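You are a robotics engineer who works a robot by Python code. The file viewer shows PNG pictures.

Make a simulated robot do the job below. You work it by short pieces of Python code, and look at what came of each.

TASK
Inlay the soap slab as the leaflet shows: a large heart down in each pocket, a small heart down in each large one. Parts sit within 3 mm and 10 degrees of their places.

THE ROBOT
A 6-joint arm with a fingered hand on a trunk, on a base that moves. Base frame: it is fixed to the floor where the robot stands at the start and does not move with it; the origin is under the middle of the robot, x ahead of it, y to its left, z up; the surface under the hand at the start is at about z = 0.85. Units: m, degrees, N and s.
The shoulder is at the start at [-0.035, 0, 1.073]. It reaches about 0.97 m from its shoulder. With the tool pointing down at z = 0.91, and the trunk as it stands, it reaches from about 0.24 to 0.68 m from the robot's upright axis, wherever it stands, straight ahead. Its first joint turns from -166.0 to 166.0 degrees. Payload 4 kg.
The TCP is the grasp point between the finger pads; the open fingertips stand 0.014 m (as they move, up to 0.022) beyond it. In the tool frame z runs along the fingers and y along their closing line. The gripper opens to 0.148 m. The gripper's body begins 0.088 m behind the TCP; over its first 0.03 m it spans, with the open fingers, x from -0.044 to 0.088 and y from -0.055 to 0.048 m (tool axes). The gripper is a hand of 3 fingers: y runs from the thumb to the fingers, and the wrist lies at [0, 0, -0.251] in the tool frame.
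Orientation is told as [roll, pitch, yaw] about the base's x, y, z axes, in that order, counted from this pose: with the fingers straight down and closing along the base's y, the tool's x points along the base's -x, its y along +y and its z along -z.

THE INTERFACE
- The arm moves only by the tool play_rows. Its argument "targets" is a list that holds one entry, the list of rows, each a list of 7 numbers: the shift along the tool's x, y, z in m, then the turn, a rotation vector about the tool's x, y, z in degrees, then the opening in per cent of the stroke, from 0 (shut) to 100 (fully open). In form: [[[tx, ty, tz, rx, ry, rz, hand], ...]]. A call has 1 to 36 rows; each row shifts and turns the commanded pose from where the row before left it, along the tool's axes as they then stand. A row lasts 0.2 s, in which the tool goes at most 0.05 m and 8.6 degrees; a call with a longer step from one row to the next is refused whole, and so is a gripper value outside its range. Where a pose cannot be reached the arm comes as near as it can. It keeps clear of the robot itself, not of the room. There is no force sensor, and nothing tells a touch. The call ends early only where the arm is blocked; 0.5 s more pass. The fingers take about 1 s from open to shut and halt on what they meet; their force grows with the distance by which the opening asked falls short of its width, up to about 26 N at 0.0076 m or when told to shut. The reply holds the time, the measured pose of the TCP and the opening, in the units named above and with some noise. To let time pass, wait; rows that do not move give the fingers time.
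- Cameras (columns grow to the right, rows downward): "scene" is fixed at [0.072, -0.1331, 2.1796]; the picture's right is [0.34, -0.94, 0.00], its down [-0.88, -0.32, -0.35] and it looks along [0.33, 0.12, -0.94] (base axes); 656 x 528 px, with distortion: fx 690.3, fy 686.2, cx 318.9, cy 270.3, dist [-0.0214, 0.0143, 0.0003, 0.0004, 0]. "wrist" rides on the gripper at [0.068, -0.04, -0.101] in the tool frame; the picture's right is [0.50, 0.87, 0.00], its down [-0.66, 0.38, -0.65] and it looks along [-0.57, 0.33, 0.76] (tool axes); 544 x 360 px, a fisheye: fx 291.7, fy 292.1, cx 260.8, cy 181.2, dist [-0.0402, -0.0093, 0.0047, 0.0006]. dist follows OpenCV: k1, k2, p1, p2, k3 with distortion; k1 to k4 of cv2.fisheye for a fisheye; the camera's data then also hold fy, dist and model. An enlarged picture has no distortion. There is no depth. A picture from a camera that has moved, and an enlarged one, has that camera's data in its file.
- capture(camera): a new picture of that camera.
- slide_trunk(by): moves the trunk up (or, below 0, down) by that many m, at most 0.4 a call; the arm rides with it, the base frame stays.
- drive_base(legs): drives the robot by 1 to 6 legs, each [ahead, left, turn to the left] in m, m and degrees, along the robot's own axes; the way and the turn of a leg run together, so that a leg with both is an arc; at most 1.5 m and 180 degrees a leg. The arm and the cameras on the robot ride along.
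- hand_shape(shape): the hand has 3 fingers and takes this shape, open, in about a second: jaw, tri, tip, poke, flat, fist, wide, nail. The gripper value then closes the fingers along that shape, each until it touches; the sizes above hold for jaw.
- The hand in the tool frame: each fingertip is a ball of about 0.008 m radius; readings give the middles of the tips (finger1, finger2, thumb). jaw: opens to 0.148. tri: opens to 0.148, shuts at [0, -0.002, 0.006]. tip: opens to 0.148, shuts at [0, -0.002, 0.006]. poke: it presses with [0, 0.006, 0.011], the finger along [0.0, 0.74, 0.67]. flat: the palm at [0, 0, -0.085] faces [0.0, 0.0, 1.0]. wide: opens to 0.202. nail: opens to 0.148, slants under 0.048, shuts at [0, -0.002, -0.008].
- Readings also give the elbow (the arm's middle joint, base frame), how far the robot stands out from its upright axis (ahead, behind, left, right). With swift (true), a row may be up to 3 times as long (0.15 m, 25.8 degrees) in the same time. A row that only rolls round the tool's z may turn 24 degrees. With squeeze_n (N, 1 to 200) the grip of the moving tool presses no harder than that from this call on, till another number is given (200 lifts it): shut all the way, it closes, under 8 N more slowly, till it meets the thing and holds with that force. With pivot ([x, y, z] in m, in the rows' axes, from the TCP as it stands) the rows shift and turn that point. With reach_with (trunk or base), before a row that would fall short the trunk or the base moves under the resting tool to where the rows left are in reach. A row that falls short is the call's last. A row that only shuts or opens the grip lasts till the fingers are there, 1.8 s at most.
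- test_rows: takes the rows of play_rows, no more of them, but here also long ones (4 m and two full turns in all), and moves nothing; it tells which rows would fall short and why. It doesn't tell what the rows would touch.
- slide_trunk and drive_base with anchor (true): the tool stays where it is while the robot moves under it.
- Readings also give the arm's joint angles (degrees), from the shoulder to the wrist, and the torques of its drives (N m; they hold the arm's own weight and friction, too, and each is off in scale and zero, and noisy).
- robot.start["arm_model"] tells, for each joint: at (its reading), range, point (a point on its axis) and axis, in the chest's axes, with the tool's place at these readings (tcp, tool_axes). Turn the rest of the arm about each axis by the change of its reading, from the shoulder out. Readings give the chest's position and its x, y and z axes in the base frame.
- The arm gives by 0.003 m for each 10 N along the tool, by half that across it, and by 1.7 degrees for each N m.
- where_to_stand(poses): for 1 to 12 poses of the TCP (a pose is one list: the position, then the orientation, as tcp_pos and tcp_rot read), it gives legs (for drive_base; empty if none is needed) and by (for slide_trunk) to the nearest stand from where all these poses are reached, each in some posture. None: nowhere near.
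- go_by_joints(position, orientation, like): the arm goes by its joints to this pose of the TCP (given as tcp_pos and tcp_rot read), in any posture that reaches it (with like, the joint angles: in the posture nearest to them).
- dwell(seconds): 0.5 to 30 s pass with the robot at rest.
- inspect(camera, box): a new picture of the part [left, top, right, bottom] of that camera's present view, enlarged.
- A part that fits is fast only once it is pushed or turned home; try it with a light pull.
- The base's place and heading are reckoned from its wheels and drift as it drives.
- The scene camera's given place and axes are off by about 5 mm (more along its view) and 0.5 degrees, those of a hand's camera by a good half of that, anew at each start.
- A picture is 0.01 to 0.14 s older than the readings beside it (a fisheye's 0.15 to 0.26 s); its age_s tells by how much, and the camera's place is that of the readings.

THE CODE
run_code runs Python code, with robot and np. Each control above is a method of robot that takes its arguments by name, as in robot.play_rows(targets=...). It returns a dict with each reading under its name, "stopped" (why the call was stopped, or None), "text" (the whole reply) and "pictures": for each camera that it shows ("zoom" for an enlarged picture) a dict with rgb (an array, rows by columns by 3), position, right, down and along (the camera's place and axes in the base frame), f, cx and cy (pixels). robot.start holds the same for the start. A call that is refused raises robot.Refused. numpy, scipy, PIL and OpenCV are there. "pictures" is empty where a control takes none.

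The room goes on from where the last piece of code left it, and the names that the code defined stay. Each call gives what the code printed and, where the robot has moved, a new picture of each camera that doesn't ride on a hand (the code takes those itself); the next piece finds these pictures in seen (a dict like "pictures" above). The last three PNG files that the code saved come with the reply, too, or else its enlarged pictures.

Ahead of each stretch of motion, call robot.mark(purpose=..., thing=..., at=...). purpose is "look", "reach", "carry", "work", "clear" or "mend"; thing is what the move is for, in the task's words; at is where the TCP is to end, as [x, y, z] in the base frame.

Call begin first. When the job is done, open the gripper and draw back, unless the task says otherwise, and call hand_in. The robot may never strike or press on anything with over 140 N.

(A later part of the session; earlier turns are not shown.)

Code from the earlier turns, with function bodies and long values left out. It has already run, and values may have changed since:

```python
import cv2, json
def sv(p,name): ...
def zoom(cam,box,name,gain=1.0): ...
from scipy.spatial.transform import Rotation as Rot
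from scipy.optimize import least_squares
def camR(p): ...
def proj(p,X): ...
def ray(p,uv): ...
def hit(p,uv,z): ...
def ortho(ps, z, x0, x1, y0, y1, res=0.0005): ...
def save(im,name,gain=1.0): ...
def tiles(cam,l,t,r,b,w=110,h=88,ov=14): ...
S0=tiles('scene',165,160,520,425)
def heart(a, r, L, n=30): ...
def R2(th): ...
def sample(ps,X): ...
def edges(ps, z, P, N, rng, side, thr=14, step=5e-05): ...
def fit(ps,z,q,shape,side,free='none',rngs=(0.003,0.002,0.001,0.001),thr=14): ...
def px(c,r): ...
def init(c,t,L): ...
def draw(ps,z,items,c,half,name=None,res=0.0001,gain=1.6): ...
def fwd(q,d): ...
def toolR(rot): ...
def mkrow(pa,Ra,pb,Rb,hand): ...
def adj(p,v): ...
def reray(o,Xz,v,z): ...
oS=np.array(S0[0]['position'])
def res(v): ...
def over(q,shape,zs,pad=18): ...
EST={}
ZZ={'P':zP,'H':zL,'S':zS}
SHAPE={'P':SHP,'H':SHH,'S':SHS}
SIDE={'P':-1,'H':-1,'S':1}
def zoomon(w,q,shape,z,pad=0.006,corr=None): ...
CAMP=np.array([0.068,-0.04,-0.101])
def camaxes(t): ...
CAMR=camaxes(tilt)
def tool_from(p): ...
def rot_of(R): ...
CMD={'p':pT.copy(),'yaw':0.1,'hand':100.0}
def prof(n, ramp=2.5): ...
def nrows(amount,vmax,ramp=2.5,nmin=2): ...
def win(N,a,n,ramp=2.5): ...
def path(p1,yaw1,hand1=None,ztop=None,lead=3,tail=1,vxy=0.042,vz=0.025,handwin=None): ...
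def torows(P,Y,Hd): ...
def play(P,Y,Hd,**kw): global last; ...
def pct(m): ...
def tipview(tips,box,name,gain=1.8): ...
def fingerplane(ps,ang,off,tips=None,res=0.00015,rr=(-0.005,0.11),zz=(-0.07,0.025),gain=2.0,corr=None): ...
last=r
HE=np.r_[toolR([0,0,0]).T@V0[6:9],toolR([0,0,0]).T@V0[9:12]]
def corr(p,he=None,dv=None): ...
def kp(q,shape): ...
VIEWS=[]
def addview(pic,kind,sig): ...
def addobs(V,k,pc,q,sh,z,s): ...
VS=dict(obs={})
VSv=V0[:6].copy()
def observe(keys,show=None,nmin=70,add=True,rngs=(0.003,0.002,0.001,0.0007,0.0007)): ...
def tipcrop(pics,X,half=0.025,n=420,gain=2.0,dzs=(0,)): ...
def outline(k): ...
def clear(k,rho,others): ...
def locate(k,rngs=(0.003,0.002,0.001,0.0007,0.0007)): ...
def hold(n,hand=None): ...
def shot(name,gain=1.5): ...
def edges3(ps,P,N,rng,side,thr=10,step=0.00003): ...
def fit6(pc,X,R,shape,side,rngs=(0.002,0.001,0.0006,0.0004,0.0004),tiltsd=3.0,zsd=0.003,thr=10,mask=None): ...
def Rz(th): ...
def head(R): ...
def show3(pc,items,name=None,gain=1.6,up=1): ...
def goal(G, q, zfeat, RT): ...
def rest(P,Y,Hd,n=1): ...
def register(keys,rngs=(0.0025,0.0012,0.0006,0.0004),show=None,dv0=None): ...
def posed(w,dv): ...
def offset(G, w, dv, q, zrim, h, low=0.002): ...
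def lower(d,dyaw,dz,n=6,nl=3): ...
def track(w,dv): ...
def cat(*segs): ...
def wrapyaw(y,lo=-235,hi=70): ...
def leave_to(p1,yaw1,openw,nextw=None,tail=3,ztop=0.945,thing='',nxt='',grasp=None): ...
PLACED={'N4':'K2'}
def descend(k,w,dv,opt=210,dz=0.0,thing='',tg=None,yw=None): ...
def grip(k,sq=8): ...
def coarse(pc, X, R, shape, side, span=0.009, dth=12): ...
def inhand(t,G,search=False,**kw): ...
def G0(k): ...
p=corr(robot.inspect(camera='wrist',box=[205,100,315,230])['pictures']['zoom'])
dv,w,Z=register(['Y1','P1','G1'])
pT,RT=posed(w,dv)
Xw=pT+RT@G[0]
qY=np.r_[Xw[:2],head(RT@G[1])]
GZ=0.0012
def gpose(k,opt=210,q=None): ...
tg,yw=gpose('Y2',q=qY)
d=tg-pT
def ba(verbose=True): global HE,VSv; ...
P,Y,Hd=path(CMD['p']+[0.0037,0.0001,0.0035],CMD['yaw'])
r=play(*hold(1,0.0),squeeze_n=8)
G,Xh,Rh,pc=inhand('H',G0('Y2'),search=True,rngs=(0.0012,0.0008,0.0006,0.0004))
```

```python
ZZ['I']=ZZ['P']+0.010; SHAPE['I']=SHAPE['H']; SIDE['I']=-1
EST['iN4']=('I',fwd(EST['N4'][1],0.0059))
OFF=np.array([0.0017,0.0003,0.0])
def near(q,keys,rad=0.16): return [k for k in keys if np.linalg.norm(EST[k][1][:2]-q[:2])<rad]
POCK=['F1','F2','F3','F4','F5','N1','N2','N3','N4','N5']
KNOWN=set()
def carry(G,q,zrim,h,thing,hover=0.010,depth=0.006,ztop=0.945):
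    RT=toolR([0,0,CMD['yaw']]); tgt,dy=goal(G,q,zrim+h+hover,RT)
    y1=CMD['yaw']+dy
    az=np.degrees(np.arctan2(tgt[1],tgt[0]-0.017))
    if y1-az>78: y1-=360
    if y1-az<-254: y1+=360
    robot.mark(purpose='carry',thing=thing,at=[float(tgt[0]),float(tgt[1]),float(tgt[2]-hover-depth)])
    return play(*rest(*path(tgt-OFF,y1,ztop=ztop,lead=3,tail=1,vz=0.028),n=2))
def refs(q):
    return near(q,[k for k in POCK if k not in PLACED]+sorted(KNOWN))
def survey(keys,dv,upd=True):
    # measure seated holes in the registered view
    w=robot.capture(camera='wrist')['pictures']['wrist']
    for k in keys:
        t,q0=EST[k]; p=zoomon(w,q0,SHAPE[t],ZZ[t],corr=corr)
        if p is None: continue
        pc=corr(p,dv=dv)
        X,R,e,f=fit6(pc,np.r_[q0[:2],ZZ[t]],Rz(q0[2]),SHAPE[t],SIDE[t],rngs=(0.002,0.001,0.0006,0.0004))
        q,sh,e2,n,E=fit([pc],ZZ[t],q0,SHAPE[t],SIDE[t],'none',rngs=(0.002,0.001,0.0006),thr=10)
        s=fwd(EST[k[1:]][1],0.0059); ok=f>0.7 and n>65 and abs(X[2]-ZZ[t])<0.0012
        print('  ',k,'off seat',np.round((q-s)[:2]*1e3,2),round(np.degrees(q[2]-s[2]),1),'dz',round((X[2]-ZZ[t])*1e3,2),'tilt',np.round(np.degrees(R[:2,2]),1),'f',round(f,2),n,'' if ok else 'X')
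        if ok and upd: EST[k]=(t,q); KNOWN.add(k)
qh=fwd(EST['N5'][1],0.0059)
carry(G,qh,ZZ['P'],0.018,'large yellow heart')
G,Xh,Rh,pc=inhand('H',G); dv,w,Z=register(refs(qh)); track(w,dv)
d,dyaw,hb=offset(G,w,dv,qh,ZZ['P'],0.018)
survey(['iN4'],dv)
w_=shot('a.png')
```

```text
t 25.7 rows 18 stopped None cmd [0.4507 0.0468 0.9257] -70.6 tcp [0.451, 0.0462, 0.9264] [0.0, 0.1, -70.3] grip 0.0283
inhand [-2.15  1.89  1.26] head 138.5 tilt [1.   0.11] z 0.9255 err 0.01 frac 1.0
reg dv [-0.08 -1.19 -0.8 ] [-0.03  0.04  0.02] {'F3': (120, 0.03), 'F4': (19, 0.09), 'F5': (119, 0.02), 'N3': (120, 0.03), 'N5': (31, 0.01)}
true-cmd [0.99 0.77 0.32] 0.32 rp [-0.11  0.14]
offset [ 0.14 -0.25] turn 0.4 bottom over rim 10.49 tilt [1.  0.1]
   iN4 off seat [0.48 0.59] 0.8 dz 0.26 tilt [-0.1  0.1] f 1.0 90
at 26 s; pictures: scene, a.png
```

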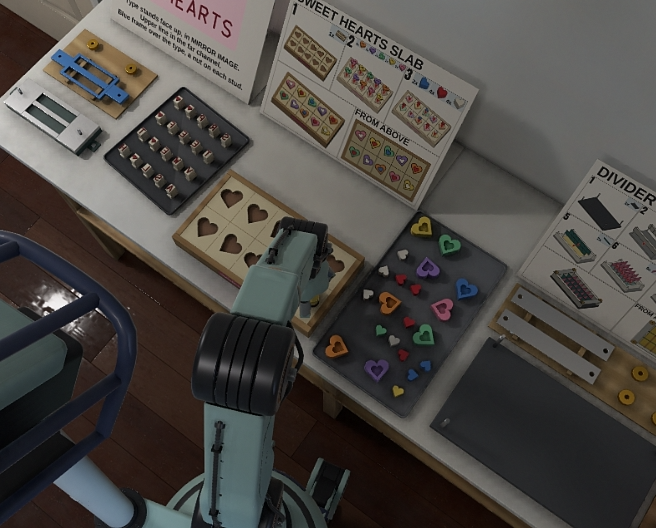

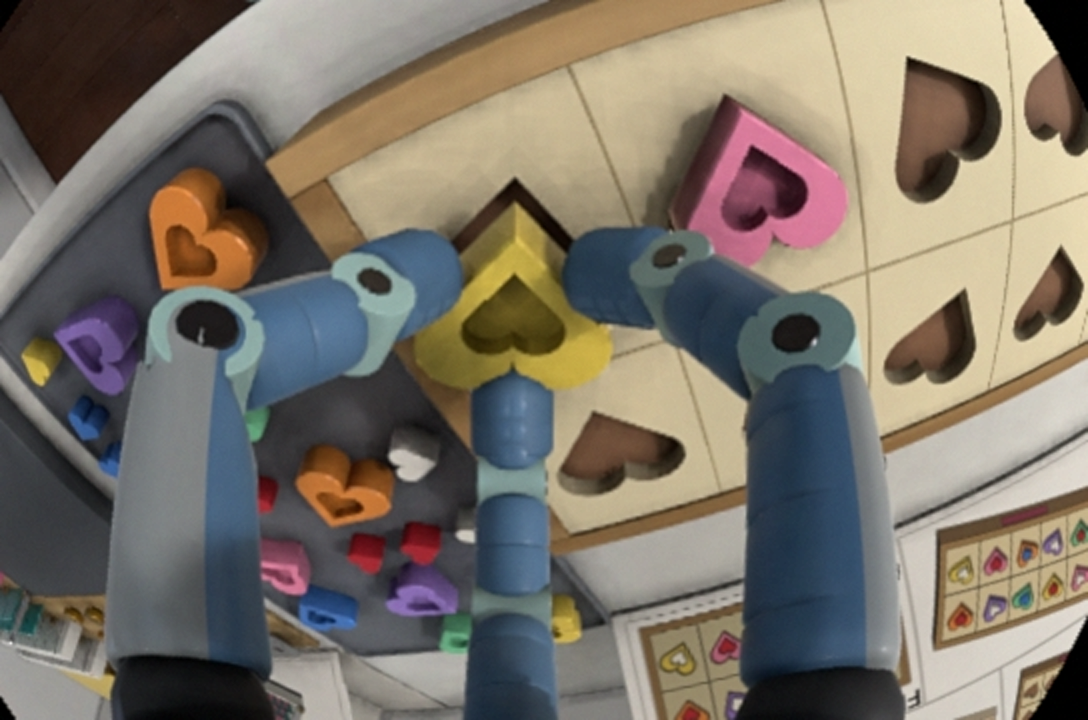

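```python
def insert(G,d,dyaw,hb,q,zrim,h,t='H',depth=0.0065,keys=None):
    play(*lower(d,dyaw,hb+depth,n=5,nl=3))
    G2,Xh,Rh,pc=inhand(t,G); dv,w,Z=register(refs(q) if keys is None else keys); track(w,dv)
    d2,dy2,hb2=offset(G2,w,dv,q,zrim,h)
    slip=np.linalg.norm(G2[0]-G[0]); tl=np.degrees(np.arccos(np.clip(G2[1][:,2]@G[1][:,2],-1,1)))
    ok=slip<0.0012 and tl<2.5 and hb2<-0.002
    print('slip',round(slip*1e3,2),'tilt change',round(tl,2),'OK' if ok else 'CHECK'); return ok,G2
ok,G=insert(G,d,dyaw,hb,qh,ZZ['P'],0.018)
zoom('wrist',[170,60,350,240],'a.png',1.6)
OPENL=pct(0.039)
def placed(pk,k): PLACED[pk]=k; EST['i'+pk]=('I',fwd(EST[pk][1],0.0059))
TRAY=[k for k in EST if EST[k][0] in 'HS' and k not in('K2','Y2')]
def leave_to(p1,yaw1,openw,nextw=None,tail=1,ztop=0.945,thing='',nxt='',grasp=None,nrest=2):
    robot.mark(purpose='clear',thing=thing,at=[float(CMD['p'][0]),float(CMD['p'][1]),float(CMD['p'][2])])
    play(*hold(1,openw)); print(last['fingertips'])
    robot.mark(purpose='reach',thing=nxt,at=[float(v) for v in (p1 if grasp is None else grasp)])
    return play(*rest(*path(p1,yaw1,nextw,ztop=ztop,lead=2,tail=tail,vz=0.028),n=nrest))
if ok:
    placed('N5','Y2')
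    tg,yw=gpose('O1',330); print(tg,yw)
    leave_to(tg+[0,0,0.035]-OFF,yw,OPENL,thing='large yellow heart',nxt='large orange heart',grasp=tg)
    w,out=observe(near(EST['O1'][1],TRAY,0.12)+['F5','F4'])
    dv,w,Z=register(list(out)); track(w,dv)
    w_=shot('b.png')
```

```text
t 26.9 rows 5 stopped None cmd [0.4509 0.0466 0.9087] -70.2 tcp [0.453, 0.0463, 0.9103] [-0.1, 0.1, -70.2] grip 0.0283
inhand [-2.3   1.9   1.74] head 138.86 tilt [ 0.77 -0.43] z 0.9074 err 0.009 frac 1.0
reg dv [-0.74 -0.43  2.62] [ 0.07  0.03 -0.06] {'F3': (120, 0.03), 'F4': (3, 0.24), 'F5': (120, 0.03), 'N3': (109, 0.06), 'N5': (27, 0.02), 'iN4': (120, 0.03)}
true-cmd [1.65 0.4  3.11] -0.06 rp [-0.15  0.19]
offset [-0.78  0.35] turn 0.12 bottom over rim -4.19 tilt [ 0.8 -0.5]
slip 0.5 tilt change 0.67 OK
[ 0.50715883 -0.10842897  0.87558935] -35.00913855233625
t 28.0 rows 1 stopped None cmd [0.4509 0.0466 0.9087] -70.2 tcp [0.453, 0.0463, 0.9104] [0.0, 0.1, -70.3] grip 0.0392
[[0.0241, 0.0139, 0.0064], [-0.0242, 0.014, 0.0056], [-0.0005, -0.027, 0.0064]]
t 30.5 rows 12 stopped None cmd [ 0.5055 -0.1087  0.9106] -35.0 tcp [0.5073, -0.1101, 0.9115] [0.2, 0.1, -35.0] grip 0.0399
   P1 [ 2.35 -1.13] 0.0 s 1.02 0.017 90 
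   K1 [-0.19 -1.56] 19.05 s 1.154 0.221 12 X
   O1 [ 0.51 -0.1 ] -0.03 s 1.019 0.013 90 
   G2 [-0.22 -1.45] -0.07 s 1.019 0.012 90 
   sW1 [ 2.82 -0.83] -0.87 s 1.015 0.061 41 X
   sW2 [1.51 0.33] 0.41 s 1.003 0.04 72 
   sR1 [ 1.43 -2.26] -31.19 s 1.021 0.074 12 X
   sR2 [ 1.35 -0.95] -0.44 s 1.01 0.04 82 
   sW3 [-2.48  0.54] -77.25 s 0.0 0.0 80 X
   sR3 [ 0.4  -0.99] 0.66 s 0.972 0.1 75 
   F5 [1.36 2.  ] -0.03 s 1.018 0.027 72 
   F4 [1.53 2.85] 0.06 s 1.015 0.047 90 
reg dv [ 0.75 -0.11 -2.18] [0.14 0.1  0.08] {'P1': (120, 0.02), 'O1': (120, 0.02), 'G2': (120, 0.02), 'sW2': (104, 0.08), 'sR2': (94, 0.08), 'sR3': (75, 0.1), 'F5': (95, 0.04), 'F4': (120, 0.04)}
true-cmd [ 1.42 -0.78  0.38] 0.09 rp [0.24 0.23]
at 31 s; pictures: scene, a.png, b.png
```

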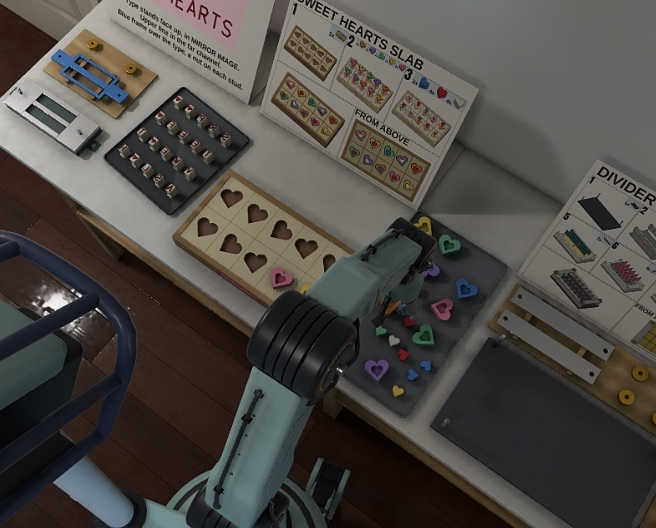

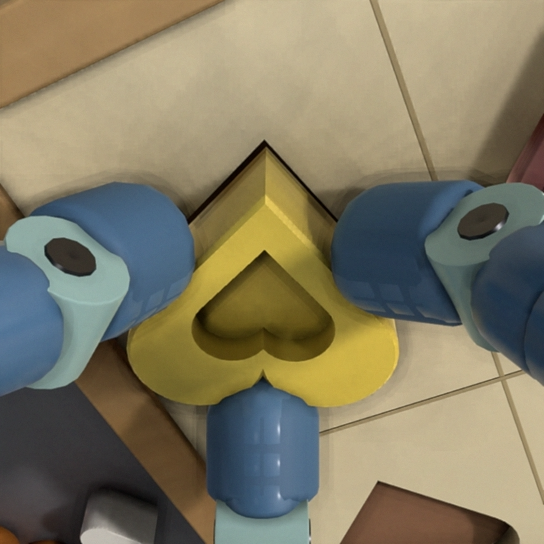

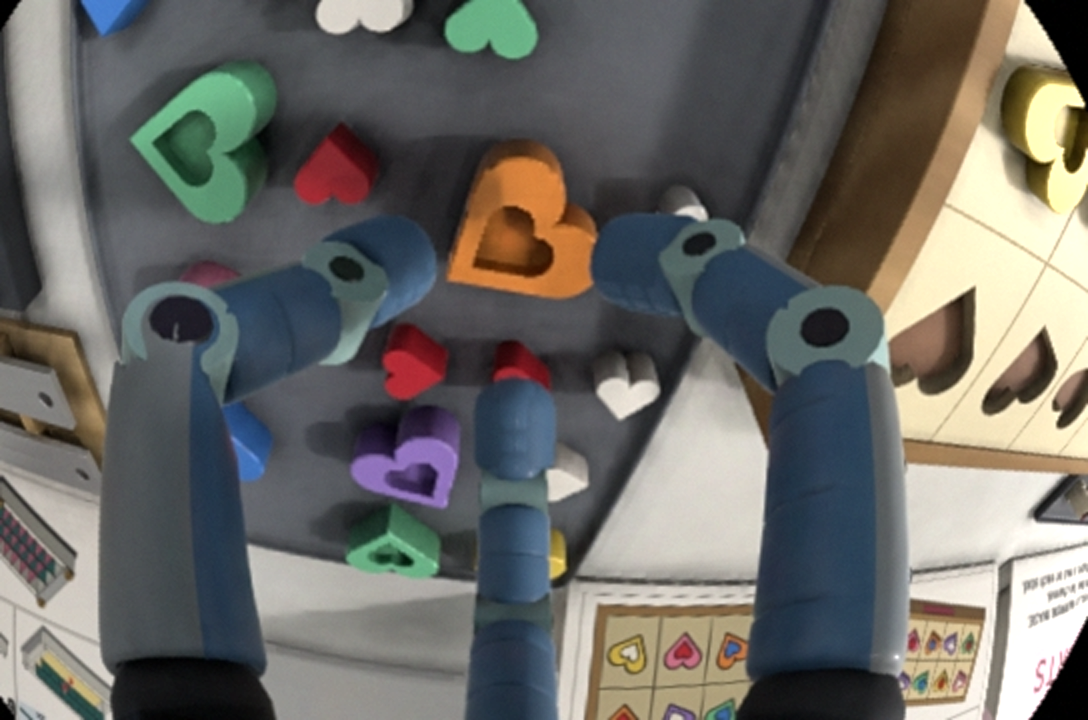

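```python
VIEWS.pop()
def grip(k,sq=8,t=None,**kw):
    r=play(*hold(1,0.0),squeeze_n=sq); f=np.array(r['fingertips']); print('rho',np.round(np.hypot(f[:,0],f[:,1])*1e3,1),'z',f[:,2])
    return inhand(EST[k][0],G0(k),search=True,rngs=(0.0012,0.0008,0.0006,0.0004),**kw)
descend('O1',w,dv,opt=330,thing='large orange heart')
G,Xh,Rh,pc=grip('O1')
zoom('wrist',[170,60,350,240],'a.png',1.8)
```

```text
descend [  0.3   1.1 -35.4] -0.09
t 31.7 rows 5 stopped None cmd [ 0.5057 -0.1076  0.8752] -35.1 tcp [0.5067, -0.1086, 0.8759] [0.2, 0.1, -35.0] grip 0.0399
t 33.0 rows 1 stopped None cmd [ 0.5057 -0.1076  0.8752] -35.1 tcp [0.5064, -0.1067, 0.8749] [0.2, 0.1, -35.0] grip 0.0296
rho [21.3 22.4 22.4] z [0.0064 0.0055 0.0044]
inhand [0.95 0.34 0.09] head -65.58 tilt [0.02 0.19] z 0.8753 err 0.008 frac 1.0
at 33 s; pictures: scene, a.png
```

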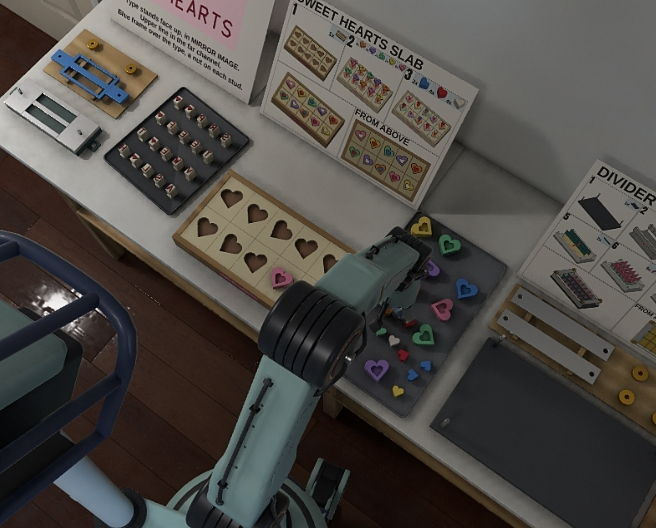

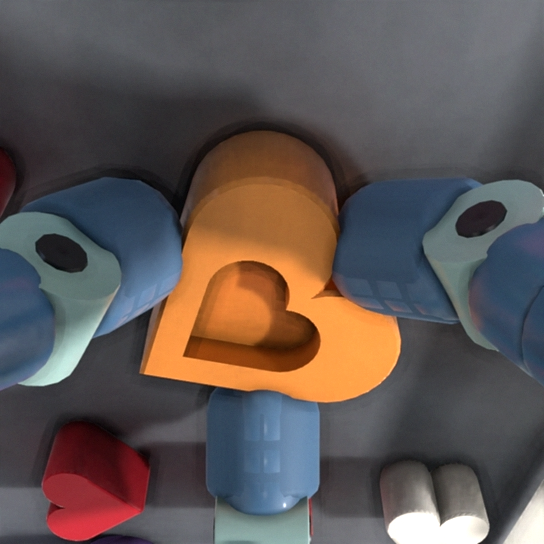

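```python
OFF=np.array([0.0013,0.0002,0.0])
def hover_large(pk,thing):
    global G,qh,d,dyaw,hb,dv,w
    qh=fwd(EST[pk][1],0.0059)
    carry(G,qh,ZZ['P'],0.018,thing)
    G,Xh,Rh,pc=inhand('H',G); dv,w,Z=register(refs(qh)); track(w,dv)
    d,dyaw,hb=offset(G,w,dv,qh,ZZ['P'],0.018)
    survey(near(qh,['i'+k for k in PLACED if 'i'+k not in KNOWN],0.15),dv)
    shot('a.png')
hover_large('N3','large orange heart')
```

```text
t 38.1 rows 22 stopped None cmd [0.4877 0.1705 0.9243] -140.5 tcp [0.4903, 0.1701, 0.9244] [-0.1, -0.2, -140.8] grip 0.0296
inhand [0.89 0.96 0.03] head -171.23 tilt [ 0.96 -0.5 ] z 0.9249 err 0.009 frac 1.0
reg dv [-0.82  0.83 -1.34] [-0.13 -0.01  0.48] {'F2': (108, 0.02), 'F3': (80, 0.04), 'F4': (28, 0.03), 'F5': (55, 0.03), 'N3': (45, 0.05), 'iN4': (24, 0.07)}
true-cmd [ 1.83  1.05 -0.76] 0.32 rp [-0.08 -0.17]
offset [-0.61 -0.44] turn -0.3 bottom over rim 9.29 tilt [ 1.  -0.4]
   iN5 off seat [-0.68 -0.57] 17.1 dz 0.66 tilt [-0.  0.] f 0.37 10 X
at 38 s; pictures: scene, a.png
```

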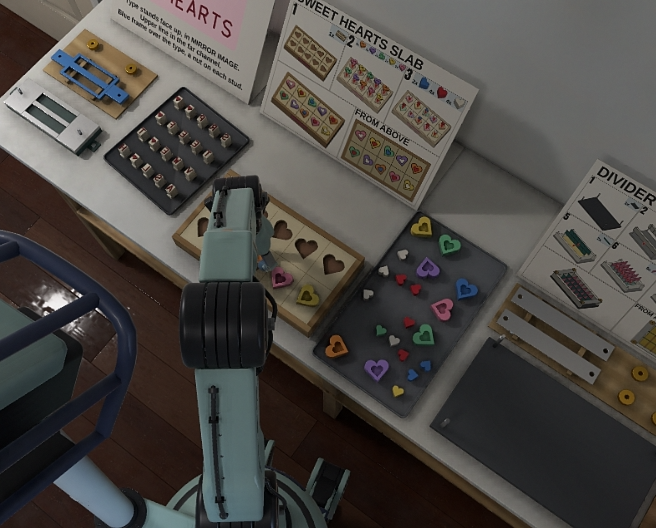

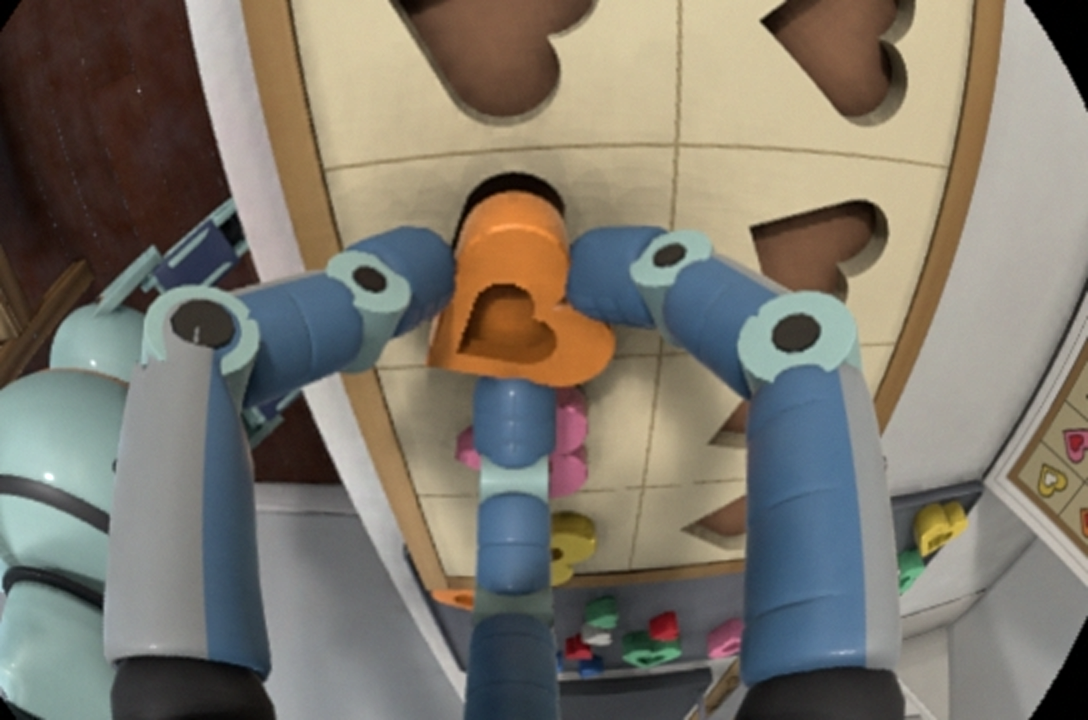

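```python
scc=adj(robot.capture(camera='scene')['pictures']['scene'],VSv)
def undist(uv):
    K=np.array([[scc['f'],0,scc['cx']],[0,scc['fy'],scc['cy']],[0,0,1]]); n=cv2.undistortPoints(np.array([[uv]],float),K,np.array(scc['dist']))[0,0]
    d=np.r_[n,1]@camR(scc); return d/np.linalg.norm(d)
o=scc['position']; onz=lambda uv,z:o+undist(uv)*(z-o[2])/undist(uv)[2]
LA,LB=onz((260,113),0.853),onz((417,209),0.853); e=(LA-LB)/np.linalg.norm(LA-LB); dd=undist((479,90)); LT=o+dd*((LB-o)@e)/(dd@e)
print('leaflet',LA,LB,LT)
LN=np.cross(e,LT-LB); LN/=np.linalg.norm(LN); LN*=-np.sign(LN[0])
def camclear(p,yaw):
    R=toolR([0,0,yaw]); pts=[CAMP,[0.06*np.cos(np.radians(30)),0.03,-0.045],[-0.052,0.03,-0.045],[0,-0.06,-0.045],[0,0,-0.25]]
    return [round(float((p+R@np.array(x)-LB)@LN),3) for x in pts]
for k,opt in(('P1',210),('G1',210),('Y1',210)): print(k,camclear(*gpose(k,opt)))
def finish_large(pk,k,thing,nk,opt,nthing,tgyw=None):
    global G,dv,w
    ok,G=insert(G,d,dyaw,hb,qh,ZZ['P'],0.018,depth=0.0052+min(G[0][2],0.002))
    zoom('wrist',[170,60,350,240],'a.png',1.6)
    if not ok: return False
    placed(pk,k); TRAY.remove(k)
    if nk is None: return True
    tg,yw=gpose(nk,opt) if tgyw is None else tgyw; print(nk,tg,yw)
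    leave_to(tg+[0,0,0.035]-OFF,yw,OPENL,thing=thing,nxt=nthing,grasp=tg)
    dv,w,Z=register([j for j in near(EST[nk][1],TRAY,0.12) if EST[j][0]=='H'],rngs=(0.003,0.002,0.001,0.0006,0.0004)); track(w,dv)
    shot('b.png'); return True
assert min(camclear(*gpose('P1',210)))>0.06
finish_large('N3','O1','large orange heart','P1',210,'large purple heart')
```

```text
leaflet [0.84248366 0.30467589 0.853     ] [ 0.73209439 -0.09772467  0.853     ] [ 0.88586109 -0.139907    1.09481653]
P1 [0.106, 0.081, 0.167, 0.134, 0.24]
G1 [0.168, 0.099, 0.022, 0.094, 0.185]
Y1 [0.11, 0.116, 0.06, 0.03, 0.181]
t 39.3 rows 5 stopped None cmd [0.4871 0.17   0.9098] -140.8 tcp [0.488, 0.169, 0.9106] [-0.1, -0.2, -140.8] grip 0.0296
inhand [ 0.95  0.82 -0.01] head -171.27 tilt [ 0.96 -0.42] z 0.9102 err 0.008 frac 1.0
reg dv [0.91 1.06 0.29] [-0.14 -0.1  -0.04] {'F2': (120, 0.02), 'F3': (83, 0.03), 'F4': (17, 0.05), 'F5': (45, 0.03), 'N3': (50, 0.07), 'iN4': (55, 0.02)}
true-cmd [0.76 0.87 0.74] 0.11 rp [ 0.01 -0.14]
offset [1.08 0.06] turn 0.26 bottom over rim -3.69 tilt [ 0.9 -0.3]
slip 0.16 tilt change 0.06 OK
P1 [ 0.6040875  -0.1572969   0.87558935] -187.55897197366482
t 40.4 rows 1 stopped None cmd [0.4871 0.17   0.9098] -140.8 tcp [0.4879, 0.169, 0.9108] [-0.1, -0.2, -140.8] grip 0.039
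[[0.0226, 0.0123, 0.006], [-0.023, 0.0135, 0.0058], [-0.0005, -0.0271, 0.0048]]
t 43.7 rows 16 stopped None cmd [ 0.6028 -0.1575  0.9106] -187.6 tcp [0.6024, -0.1577, 0.9117] [0.1, 0.1, 172.5] grip 0.0393
reg dv [ 0.8   0.94 -1.77] [ 0.01  0.06 -0.05] {'G1': (120, 0.03), 'P1': (120, 0.04), 'B': (120, 0.03), 'K1': (95, 0.02)}
true-cmd [ 1.18  0.   -0.6 ] 0.13 rp [ 0.16 -0.02]
at 44 s; pictures: scene, a.png, b.png
```

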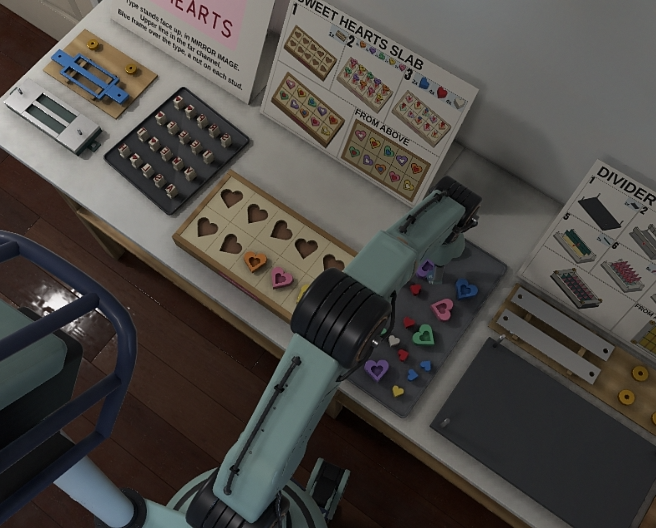

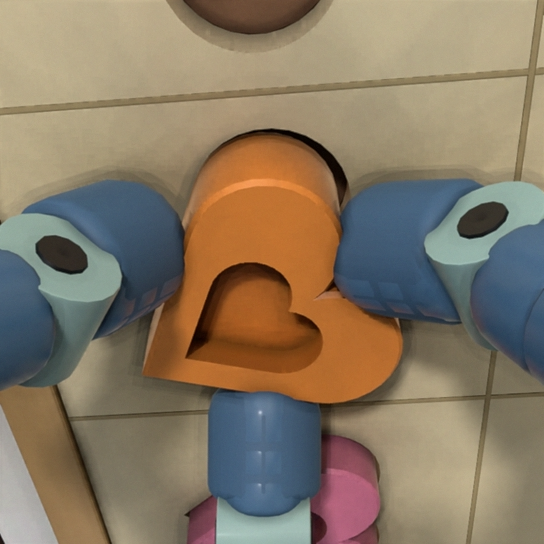

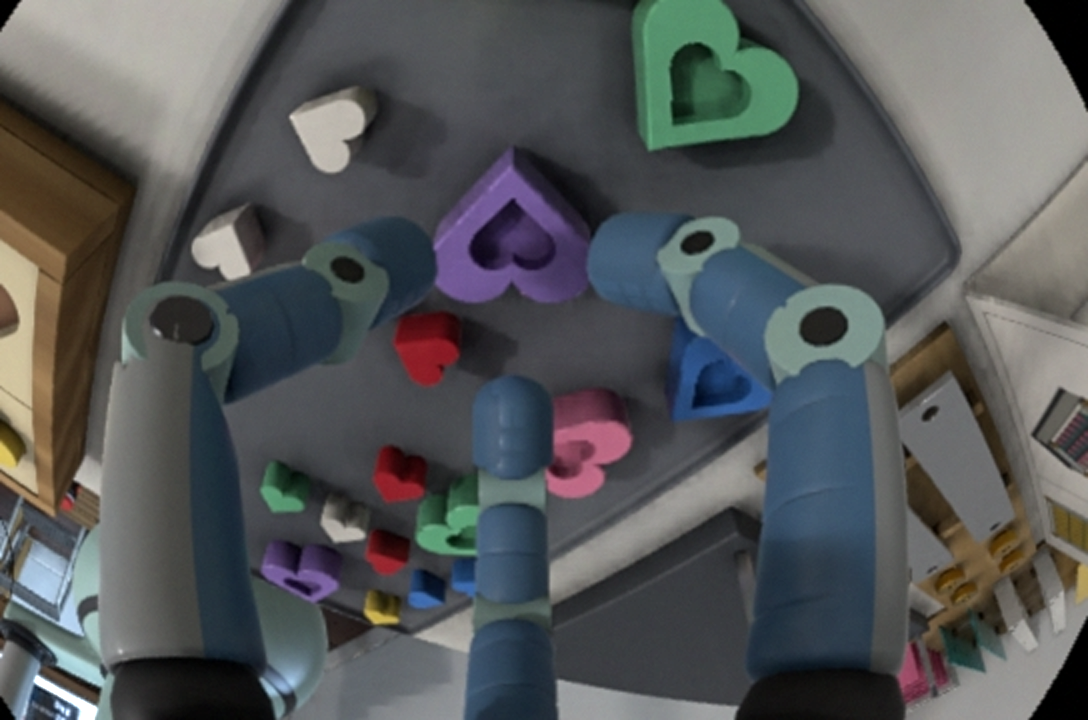

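```python
def carry(G,q,zrim,h,thing,hover=0.008,depth=0.006,ztop=0.945):
    RT=toolR([0,0,CMD['yaw']]); tgt,dy=goal(G,q,zrim+h+hover,RT)
    y1=CMD['yaw']+dy
    az=np.degrees(np.arctan2(tgt[1],tgt[0]-0.017))
    if y1-az>78: y1-=360
    if y1-az<-254: y1+=360
    robot.mark(purpose='carry',thing=thing,at=[float(tgt[0]),float(tgt[1]),float(tgt[2]-hover-depth)])
    return play(*rest(*path(tgt-OFF,y1,ztop=ztop,lead=3,tail=2,vz=0.028),n=2))
def take_large(k,opt,pk,thing,tgyw=None):
    global G
    if tgyw is None: descend(k,w,dv,opt=opt,thing=thing)
    else: descend(k,w,dv,thing=thing,tg=tgyw[0],yw=tgyw[1])
    G,Xh,Rh,pc=grip(k); zoom('wrist',[170,60,350,240],'b.png',1.8)
    f=np.array(last['fingertips']); rho=np.hypot(f[:,0],f[:,1])
    if rho.max()>0.0258 or np.degrees(np.hypot(*Rh[:2,2]))>4 or not 0.022<last['grip_width']<0.036:
        print('GRIP CHECK'); return False
    hover_large(pk,thing); return True
take_large('P1',210,'N2','large purple heart')
```

```text
descend [  0.1   0.2 -34.4] -0.13
t 45.0 rows 5 stopped None cmd [ 0.6029 -0.1573  0.8762] -187.7 tcp [0.6035, -0.1592, 0.8767] [0.1, 0.1, 172.6] grip 0.0393
t 46.2 rows 1 stopped None cmd [ 0.6029 -0.1573  0.8762] -187.7 tcp [0.6035, -0.1592, 0.8766] [0.1, 0.1, 172.6] grip 0.0303
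rho [20.9 21.  21.7] z [0.0051 0.0053 0.005 ]
inhand [-1.65  0.87  1.34] head 23.51 tilt [0.36 0.22] z 0.8753 err 0.01 frac 1.0
t 51.2 rows 24 stopped None cmd [0.5044 0.2317 0.9236] -72.0 tcp [0.506, 0.2288, 0.9235] [-0.2, 0.1, -71.9] grip 0.031
inhand [-1.85  1.    0.71] head 138.97 tilt [0.01 0.33] z 0.9224 err 0.01 frac 1.0
reg dv [-0.58 -0.1  -0.49] [ 0.02 -0.09  0.02] {'F1': (5, 0.2), 'F2': (120, 0.02), 'F3': (73, 0.02), 'F4': (120, 0.05), 'N1': (105, 0.02), 'N2': (31, 0.03), 'iN4': (0, 0.28)}
true-cmd [ 1.45 -0.59 -0.97] 0.14 rp [-0.02  0.1 ]
offset [-0.36  1.02] turn -0.08 bottom over rim 7.66 tilt [-0.1  0.3]
   iN3 off seat [0. 0.] 0.0 dz 16.07 tilt [-5.8 -3.4] f 0.32 7 X
at 51 s; pictures: scene, b.png, a.png
```

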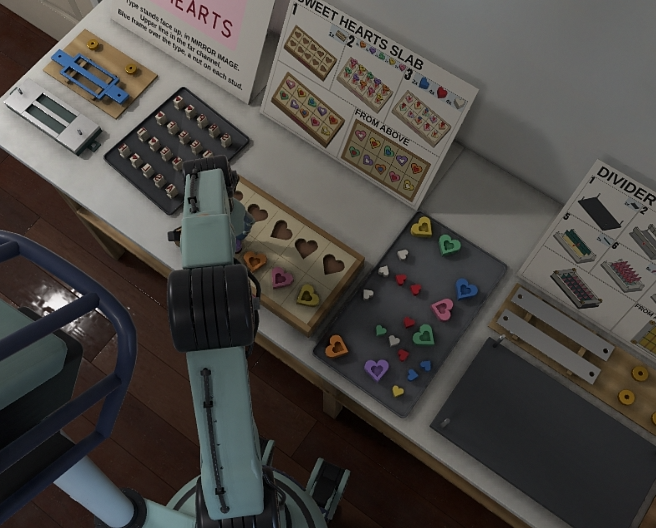

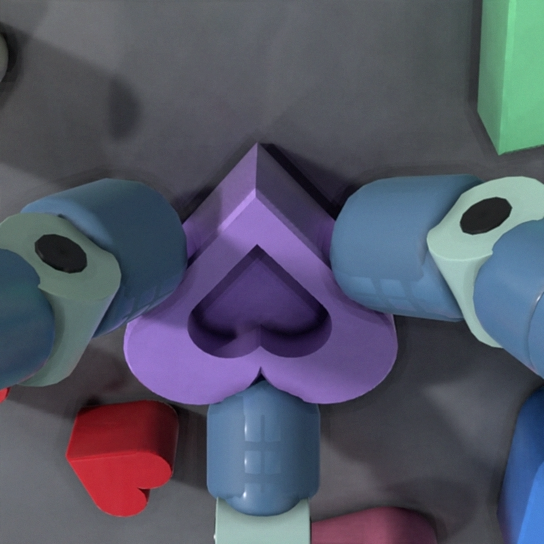

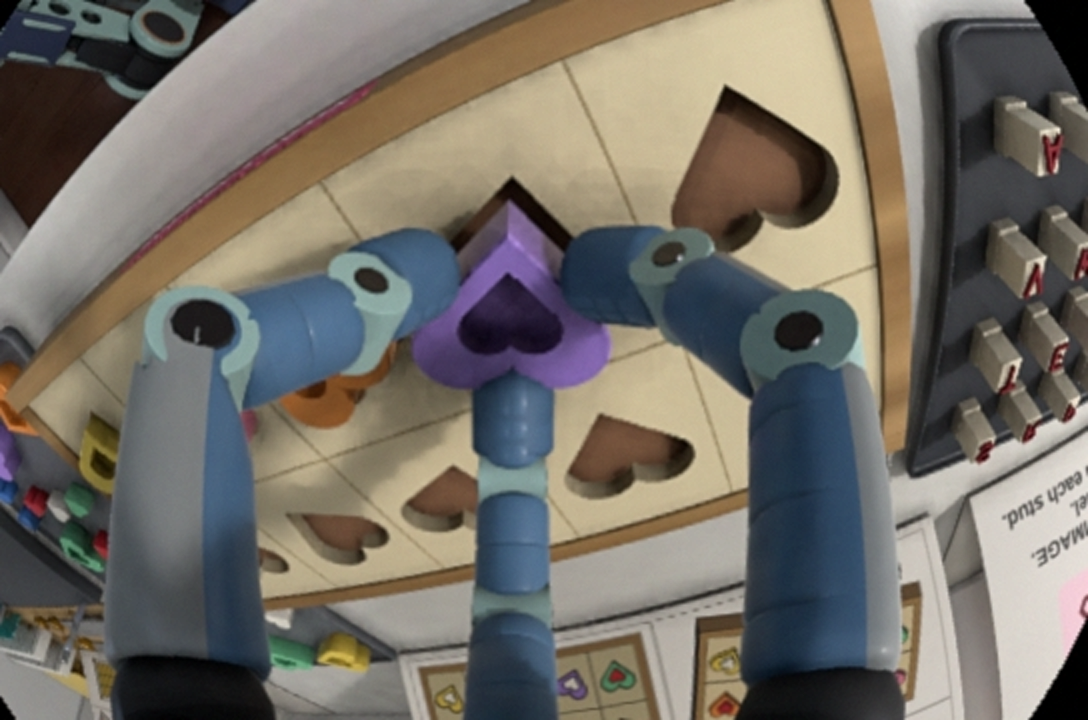

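```python
finish_large('N2','P1','large purple heart','G1',210,'large green heart')
```

```text
t 52.6 rows 5 stopped None cmd [0.5041 0.2327 0.91  ] -72.1 tcp [0.5049, 0.2312, 0.9099] [-0.1, 0.1, -71.9] grip 0.0302
inhand [-1.97  1.27  0.94] head 138.23 tilt [0.29 0.72] z 0.9082 err 0.009 frac 1.0
reg dv [-0.56  0.08  0.41] [-0.03 -0.05  0.  ] {'F1': (12, 0.08), 'F2': (120, 0.02), 'F3': (73, 0.03), 'F4': (120, 0.03), 'N1': (88, 0.02), 'N2': (18, 0.05)}
true-cmd [ 0.64 -0.26 -0.47] 0.21 rp [-0.01  0.09]
offset [ 0.59 -0.2 ] turn 0.68 bottom over rim -5.64 tilt [0.2 0.7]
slip 0.37 tilt change 0.55 OK
G1 [ 0.6655929  -0.18287024  0.87558935] -42.04693434609035
t 53.9 rows 1 stopped None cmd [0.5041 0.2327 0.91  ] -72.1 tcp [0.505, 0.2313, 0.9101] [-0.1, 0.1, -71.9] grip 0.0389
[[0.0239, 0.0137, 0.0062], [-0.022, 0.0132, 0.0062], [0.0003, -0.0267, 0.0061]]
t 57.8 rows 19 stopped None cmd [ 0.6643 -0.1831  0.9106] -42.0 tcp [0.6643, -0.1839, 0.9104] [-0.2, 0.1, -42.4] grip 0.0391
reg dv [ 0.92 -0.93 -0.59] [0.13 0.23 0.02] {'Y1': (27, 0.04), 'G1': (103, 0.01)}
true-cmd [ 1.58 -1.31 -0.8 ] -0.14 rp [-0.12  0.57]
at 58 s; pictures: scene, a.png, b.png
```

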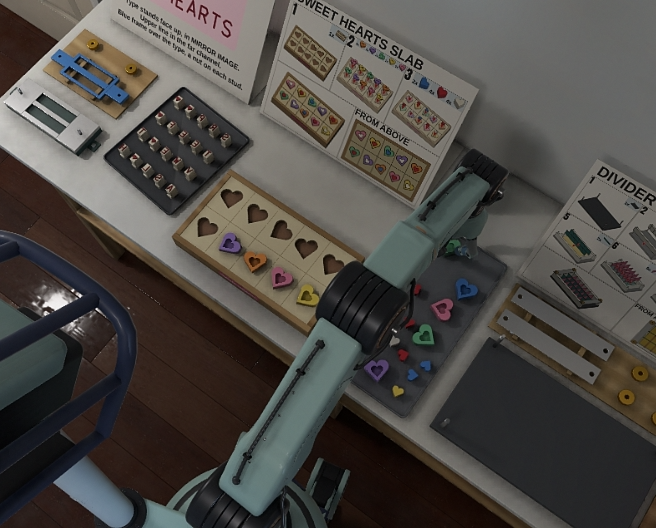

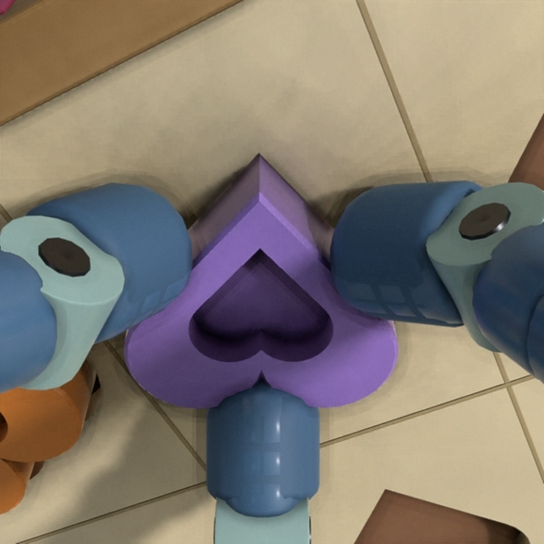

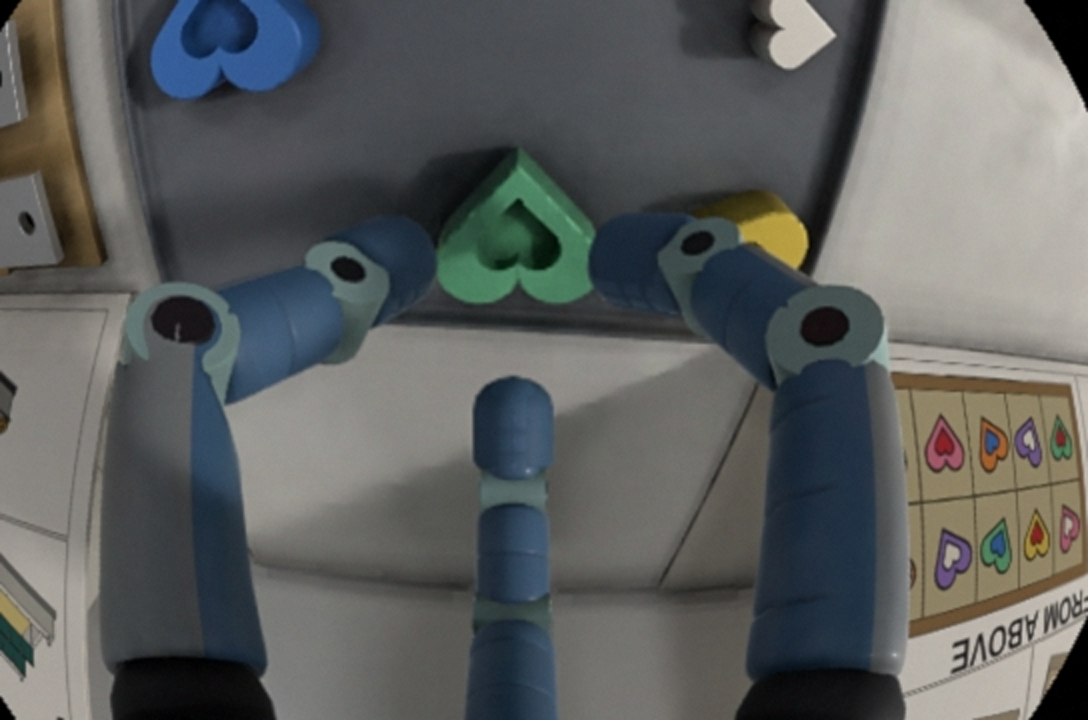

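```python
take_large('G1',210,'N1','large green heart')
```

```text
descend [ -0.3   1.5 -34.2] 0.14
t 59.3 rows 5 stopped None cmd [ 0.664  -0.1816  0.8764] -41.9 tcp [0.6656, -0.1827, 0.877] [0.0, 0.2, -41.8] grip 0.0391
t 60.2 rows 1 stopped None cmd [ 0.664  -0.1816  0.8764] -41.9 tcp [0.6657, -0.1828, 0.8774] [0.1, 0.2, -41.8] grip 0.0286
rho [20.2 21.9 22.6] z [0.0067 0.0065 0.0059]
inhand [-1.55  1.12  2.07] head 169.03 tilt [-0.3   0.08] z 0.8756 err 0.011 frac 0.95
t 64.9 rows 22 stopped None cmd [0.522  0.2932 0.9243] -46.9 tcp [0.5229, 0.291, 0.9272] [-0.1, 0.0, -47.0] grip 0.0292
inhand [-2.1   1.38  0.95] head 162.77 tilt [ 0.14 -0.05] z 0.9267 err 0.01 frac 0.94
reg dv [-0.05  0.13 -1.71] [0.04 0.02 0.03] {'F1': (61, 0.02), 'F2': (120, 0.02), 'F3': (0, 0.3), 'N1': (25, 0.13)}
true-cmd [ 0.63 -1.26  1.64] -0.12 rp [-0.04  0.05]
offset [0.14 1.63] turn 1.15 bottom over rim 10.76 tilt [ 0.2 -0.1]
   iN3 off seat [-0.6  -0.72] 0.0 dz 0.3 tilt [0. 0.] f 1.0 90 
   iN2 off seat [-0.54  0.56] -0.2 dz 0.9 tilt [-0.2 -0.3] f 0.43 39 X
at 65 s; pictures: scene, b.png, a.png
```

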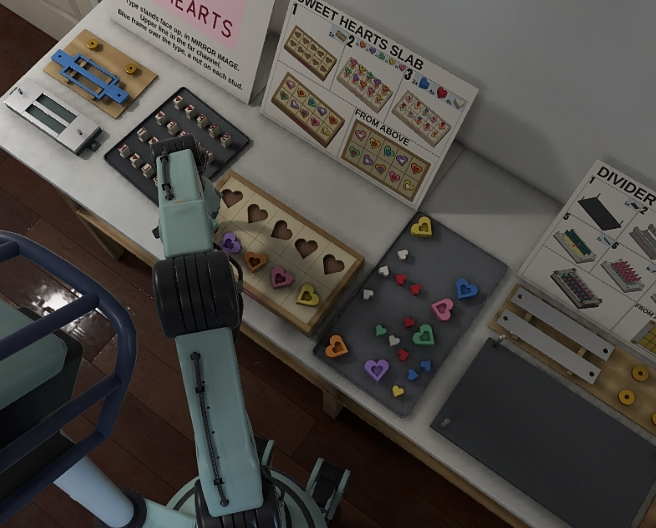

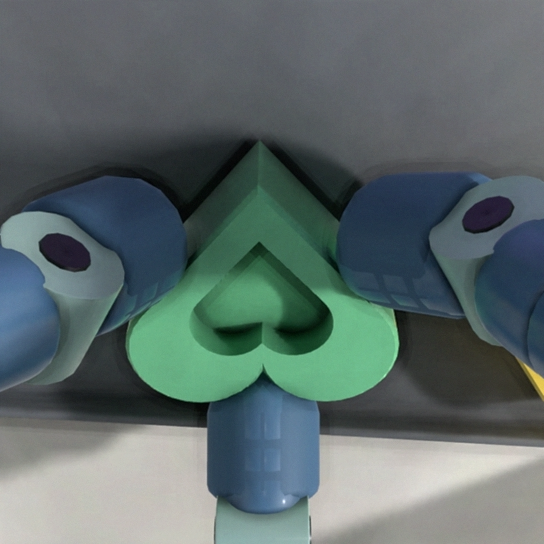

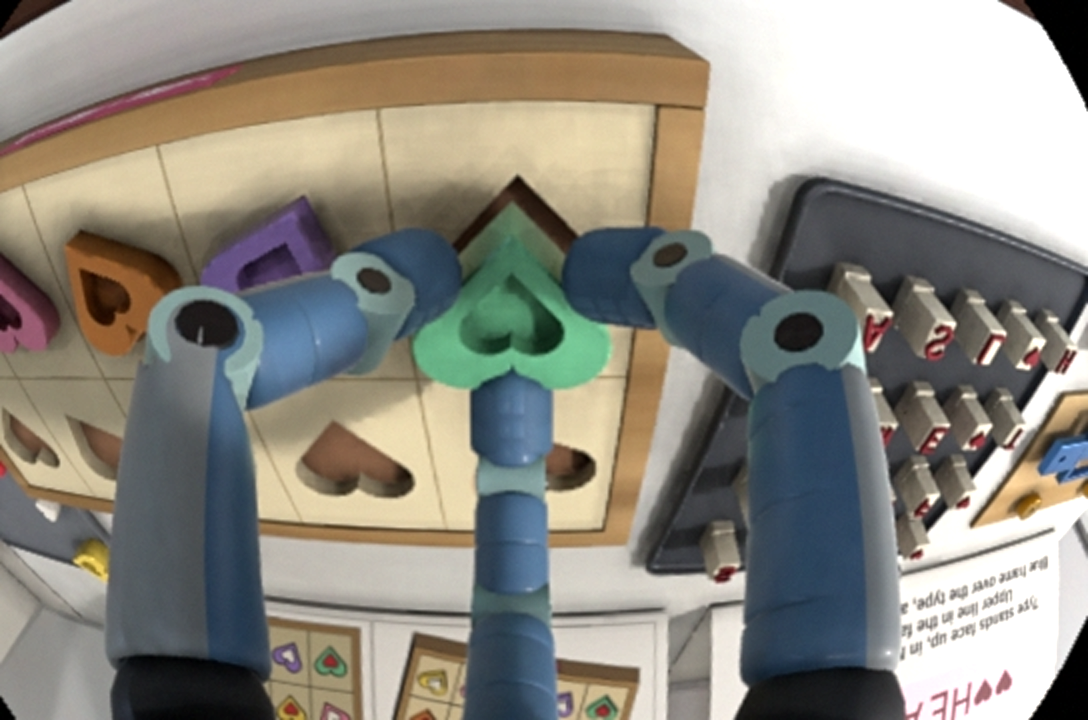

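```python
finish_large('N1','G1','large green heart','K1',210,'large pink heart')
```

```text
t 66.2 rows 5 stopped None cmd [0.5222 0.2948 0.9074] -45.8 tcp [0.5221, 0.2934, 0.9086] [0.1, -0.1, -45.8] grip 0.0291
inhand [-1.99  1.71  0.95] head 164.91 tilt [0.14 0.27] z 0.9077 err 0.008 frac 0.99
reg dv [-0.4  -0.08 -0.54] [-0.06  0.01 -0.01] {'F1': (76, 0.02), 'F2': (120, 0.03), 'F3': (0, 0.2), 'N1': (13, 0.12), 'iN3': (120, 0.03)}
true-cmd [ 0.52 -0.7   0.77] 0.0 rp [-0.06  0.05]
offset [-0.04 -0.73] turn -0.96 bottom over rim -7.02 tilt [0.2 0.3]
slip 0.35 tilt change 0.41 OK
K1 [ 0.53076711 -0.20936036  0.87558935] -117.47419947899884
t 67.4 rows 1 stopped None cmd [0.5222 0.2948 0.9074] -45.8 tcp [0.5219, 0.2933, 0.9086] [0.0, -0.1, -45.8] grip 0.038
[[0.0226, 0.0118, 0.0062], [-0.0225, 0.0129, 0.0051], [-0.0003, -0.0262, 0.005]]
t 71.5 rows 20 stopped None cmd [ 0.5295 -0.2096  0.9106] -117.5 tcp [0.5288, -0.2112, 0.9101] [0.1, -0.1, -117.2] grip 0.0384
reg dv [-1.11 -0.27 -0.11] [ 0.32 -0.1  -0.04] {'B': (93, 0.02), 'K1': (120, 0.02), 'G2': (120, 0.02)}
true-cmd [ 1.12 -0.79 -0.67] 0.23 rp [-0.02  0.15]
at 72 s; pictures: scene, a.png, b.png
```

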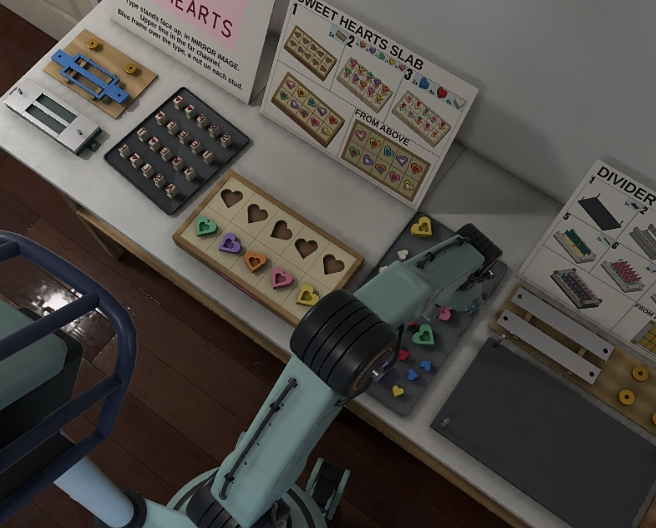

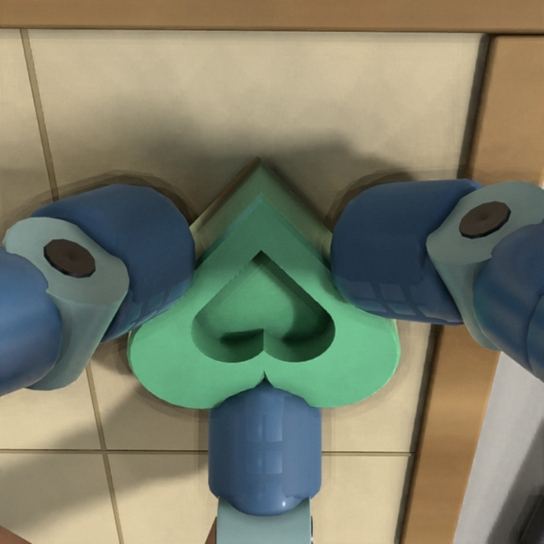

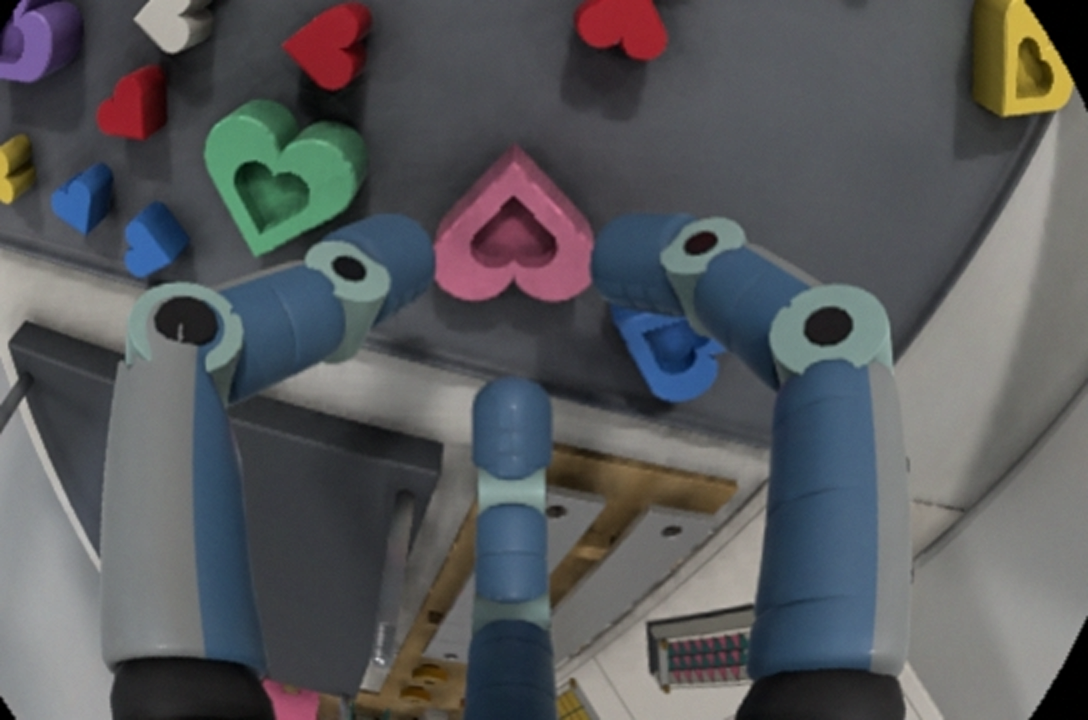

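```python
OFF=np.array([0.0009,-0.0005,0.0])
take_large('K1',210,'F1','large pink heart')
```

```text
descend [  0.2   1.  -34.3] -0.23
t 72.8 rows 5 stopped None cmd [ 0.5296 -0.2086  0.8763] -117.7 tcp [0.53, -0.2092, 0.876] [0.0, -0.2, -117.7] grip 0.0384
t 73.9 rows 1 stopped None cmd [ 0.5296 -0.2086  0.8763] -117.7 tcp [0.53, -0.2092, 0.8763] [0.0, -0.2, -117.7] grip 0.0253
rho [20.8 22.4 19.8] z [0.0056 0.0058 0.0067]
inhand [-1.94  1.91  1.15] head 92.92 tilt [-0.07 -0.07] z 0.8759 err 0.01 frac 1.0
t 78.7 rows 22 stopped None cmd [0.6026 0.2702 0.9234] -21.6 tcp [0.6052, 0.2676, 0.9245] [0.0, 0.0, -21.8] grip 0.0253
inhand [-1.9   2.27  0.73] head -171.39 tilt [-0.27 -0.44] z 0.9237 err 0.009 frac 1.0
reg dv [ 0.25  0.96 -1.15] [-0.01  0.07  0.09] {'F1': (31, 0.02), 'F2': (120, 0.02), 'F3': (111, 0.06)}
true-cmd [ 2.31 -0.81 -0.14] -0.17 rp [ 0.   -0.07]
offset [-1.56 -0.17] turn 0.27 bottom over rim 8.29 tilt [-0.2 -0.4]
at 79 s; pictures: scene, b.png, a.png
```

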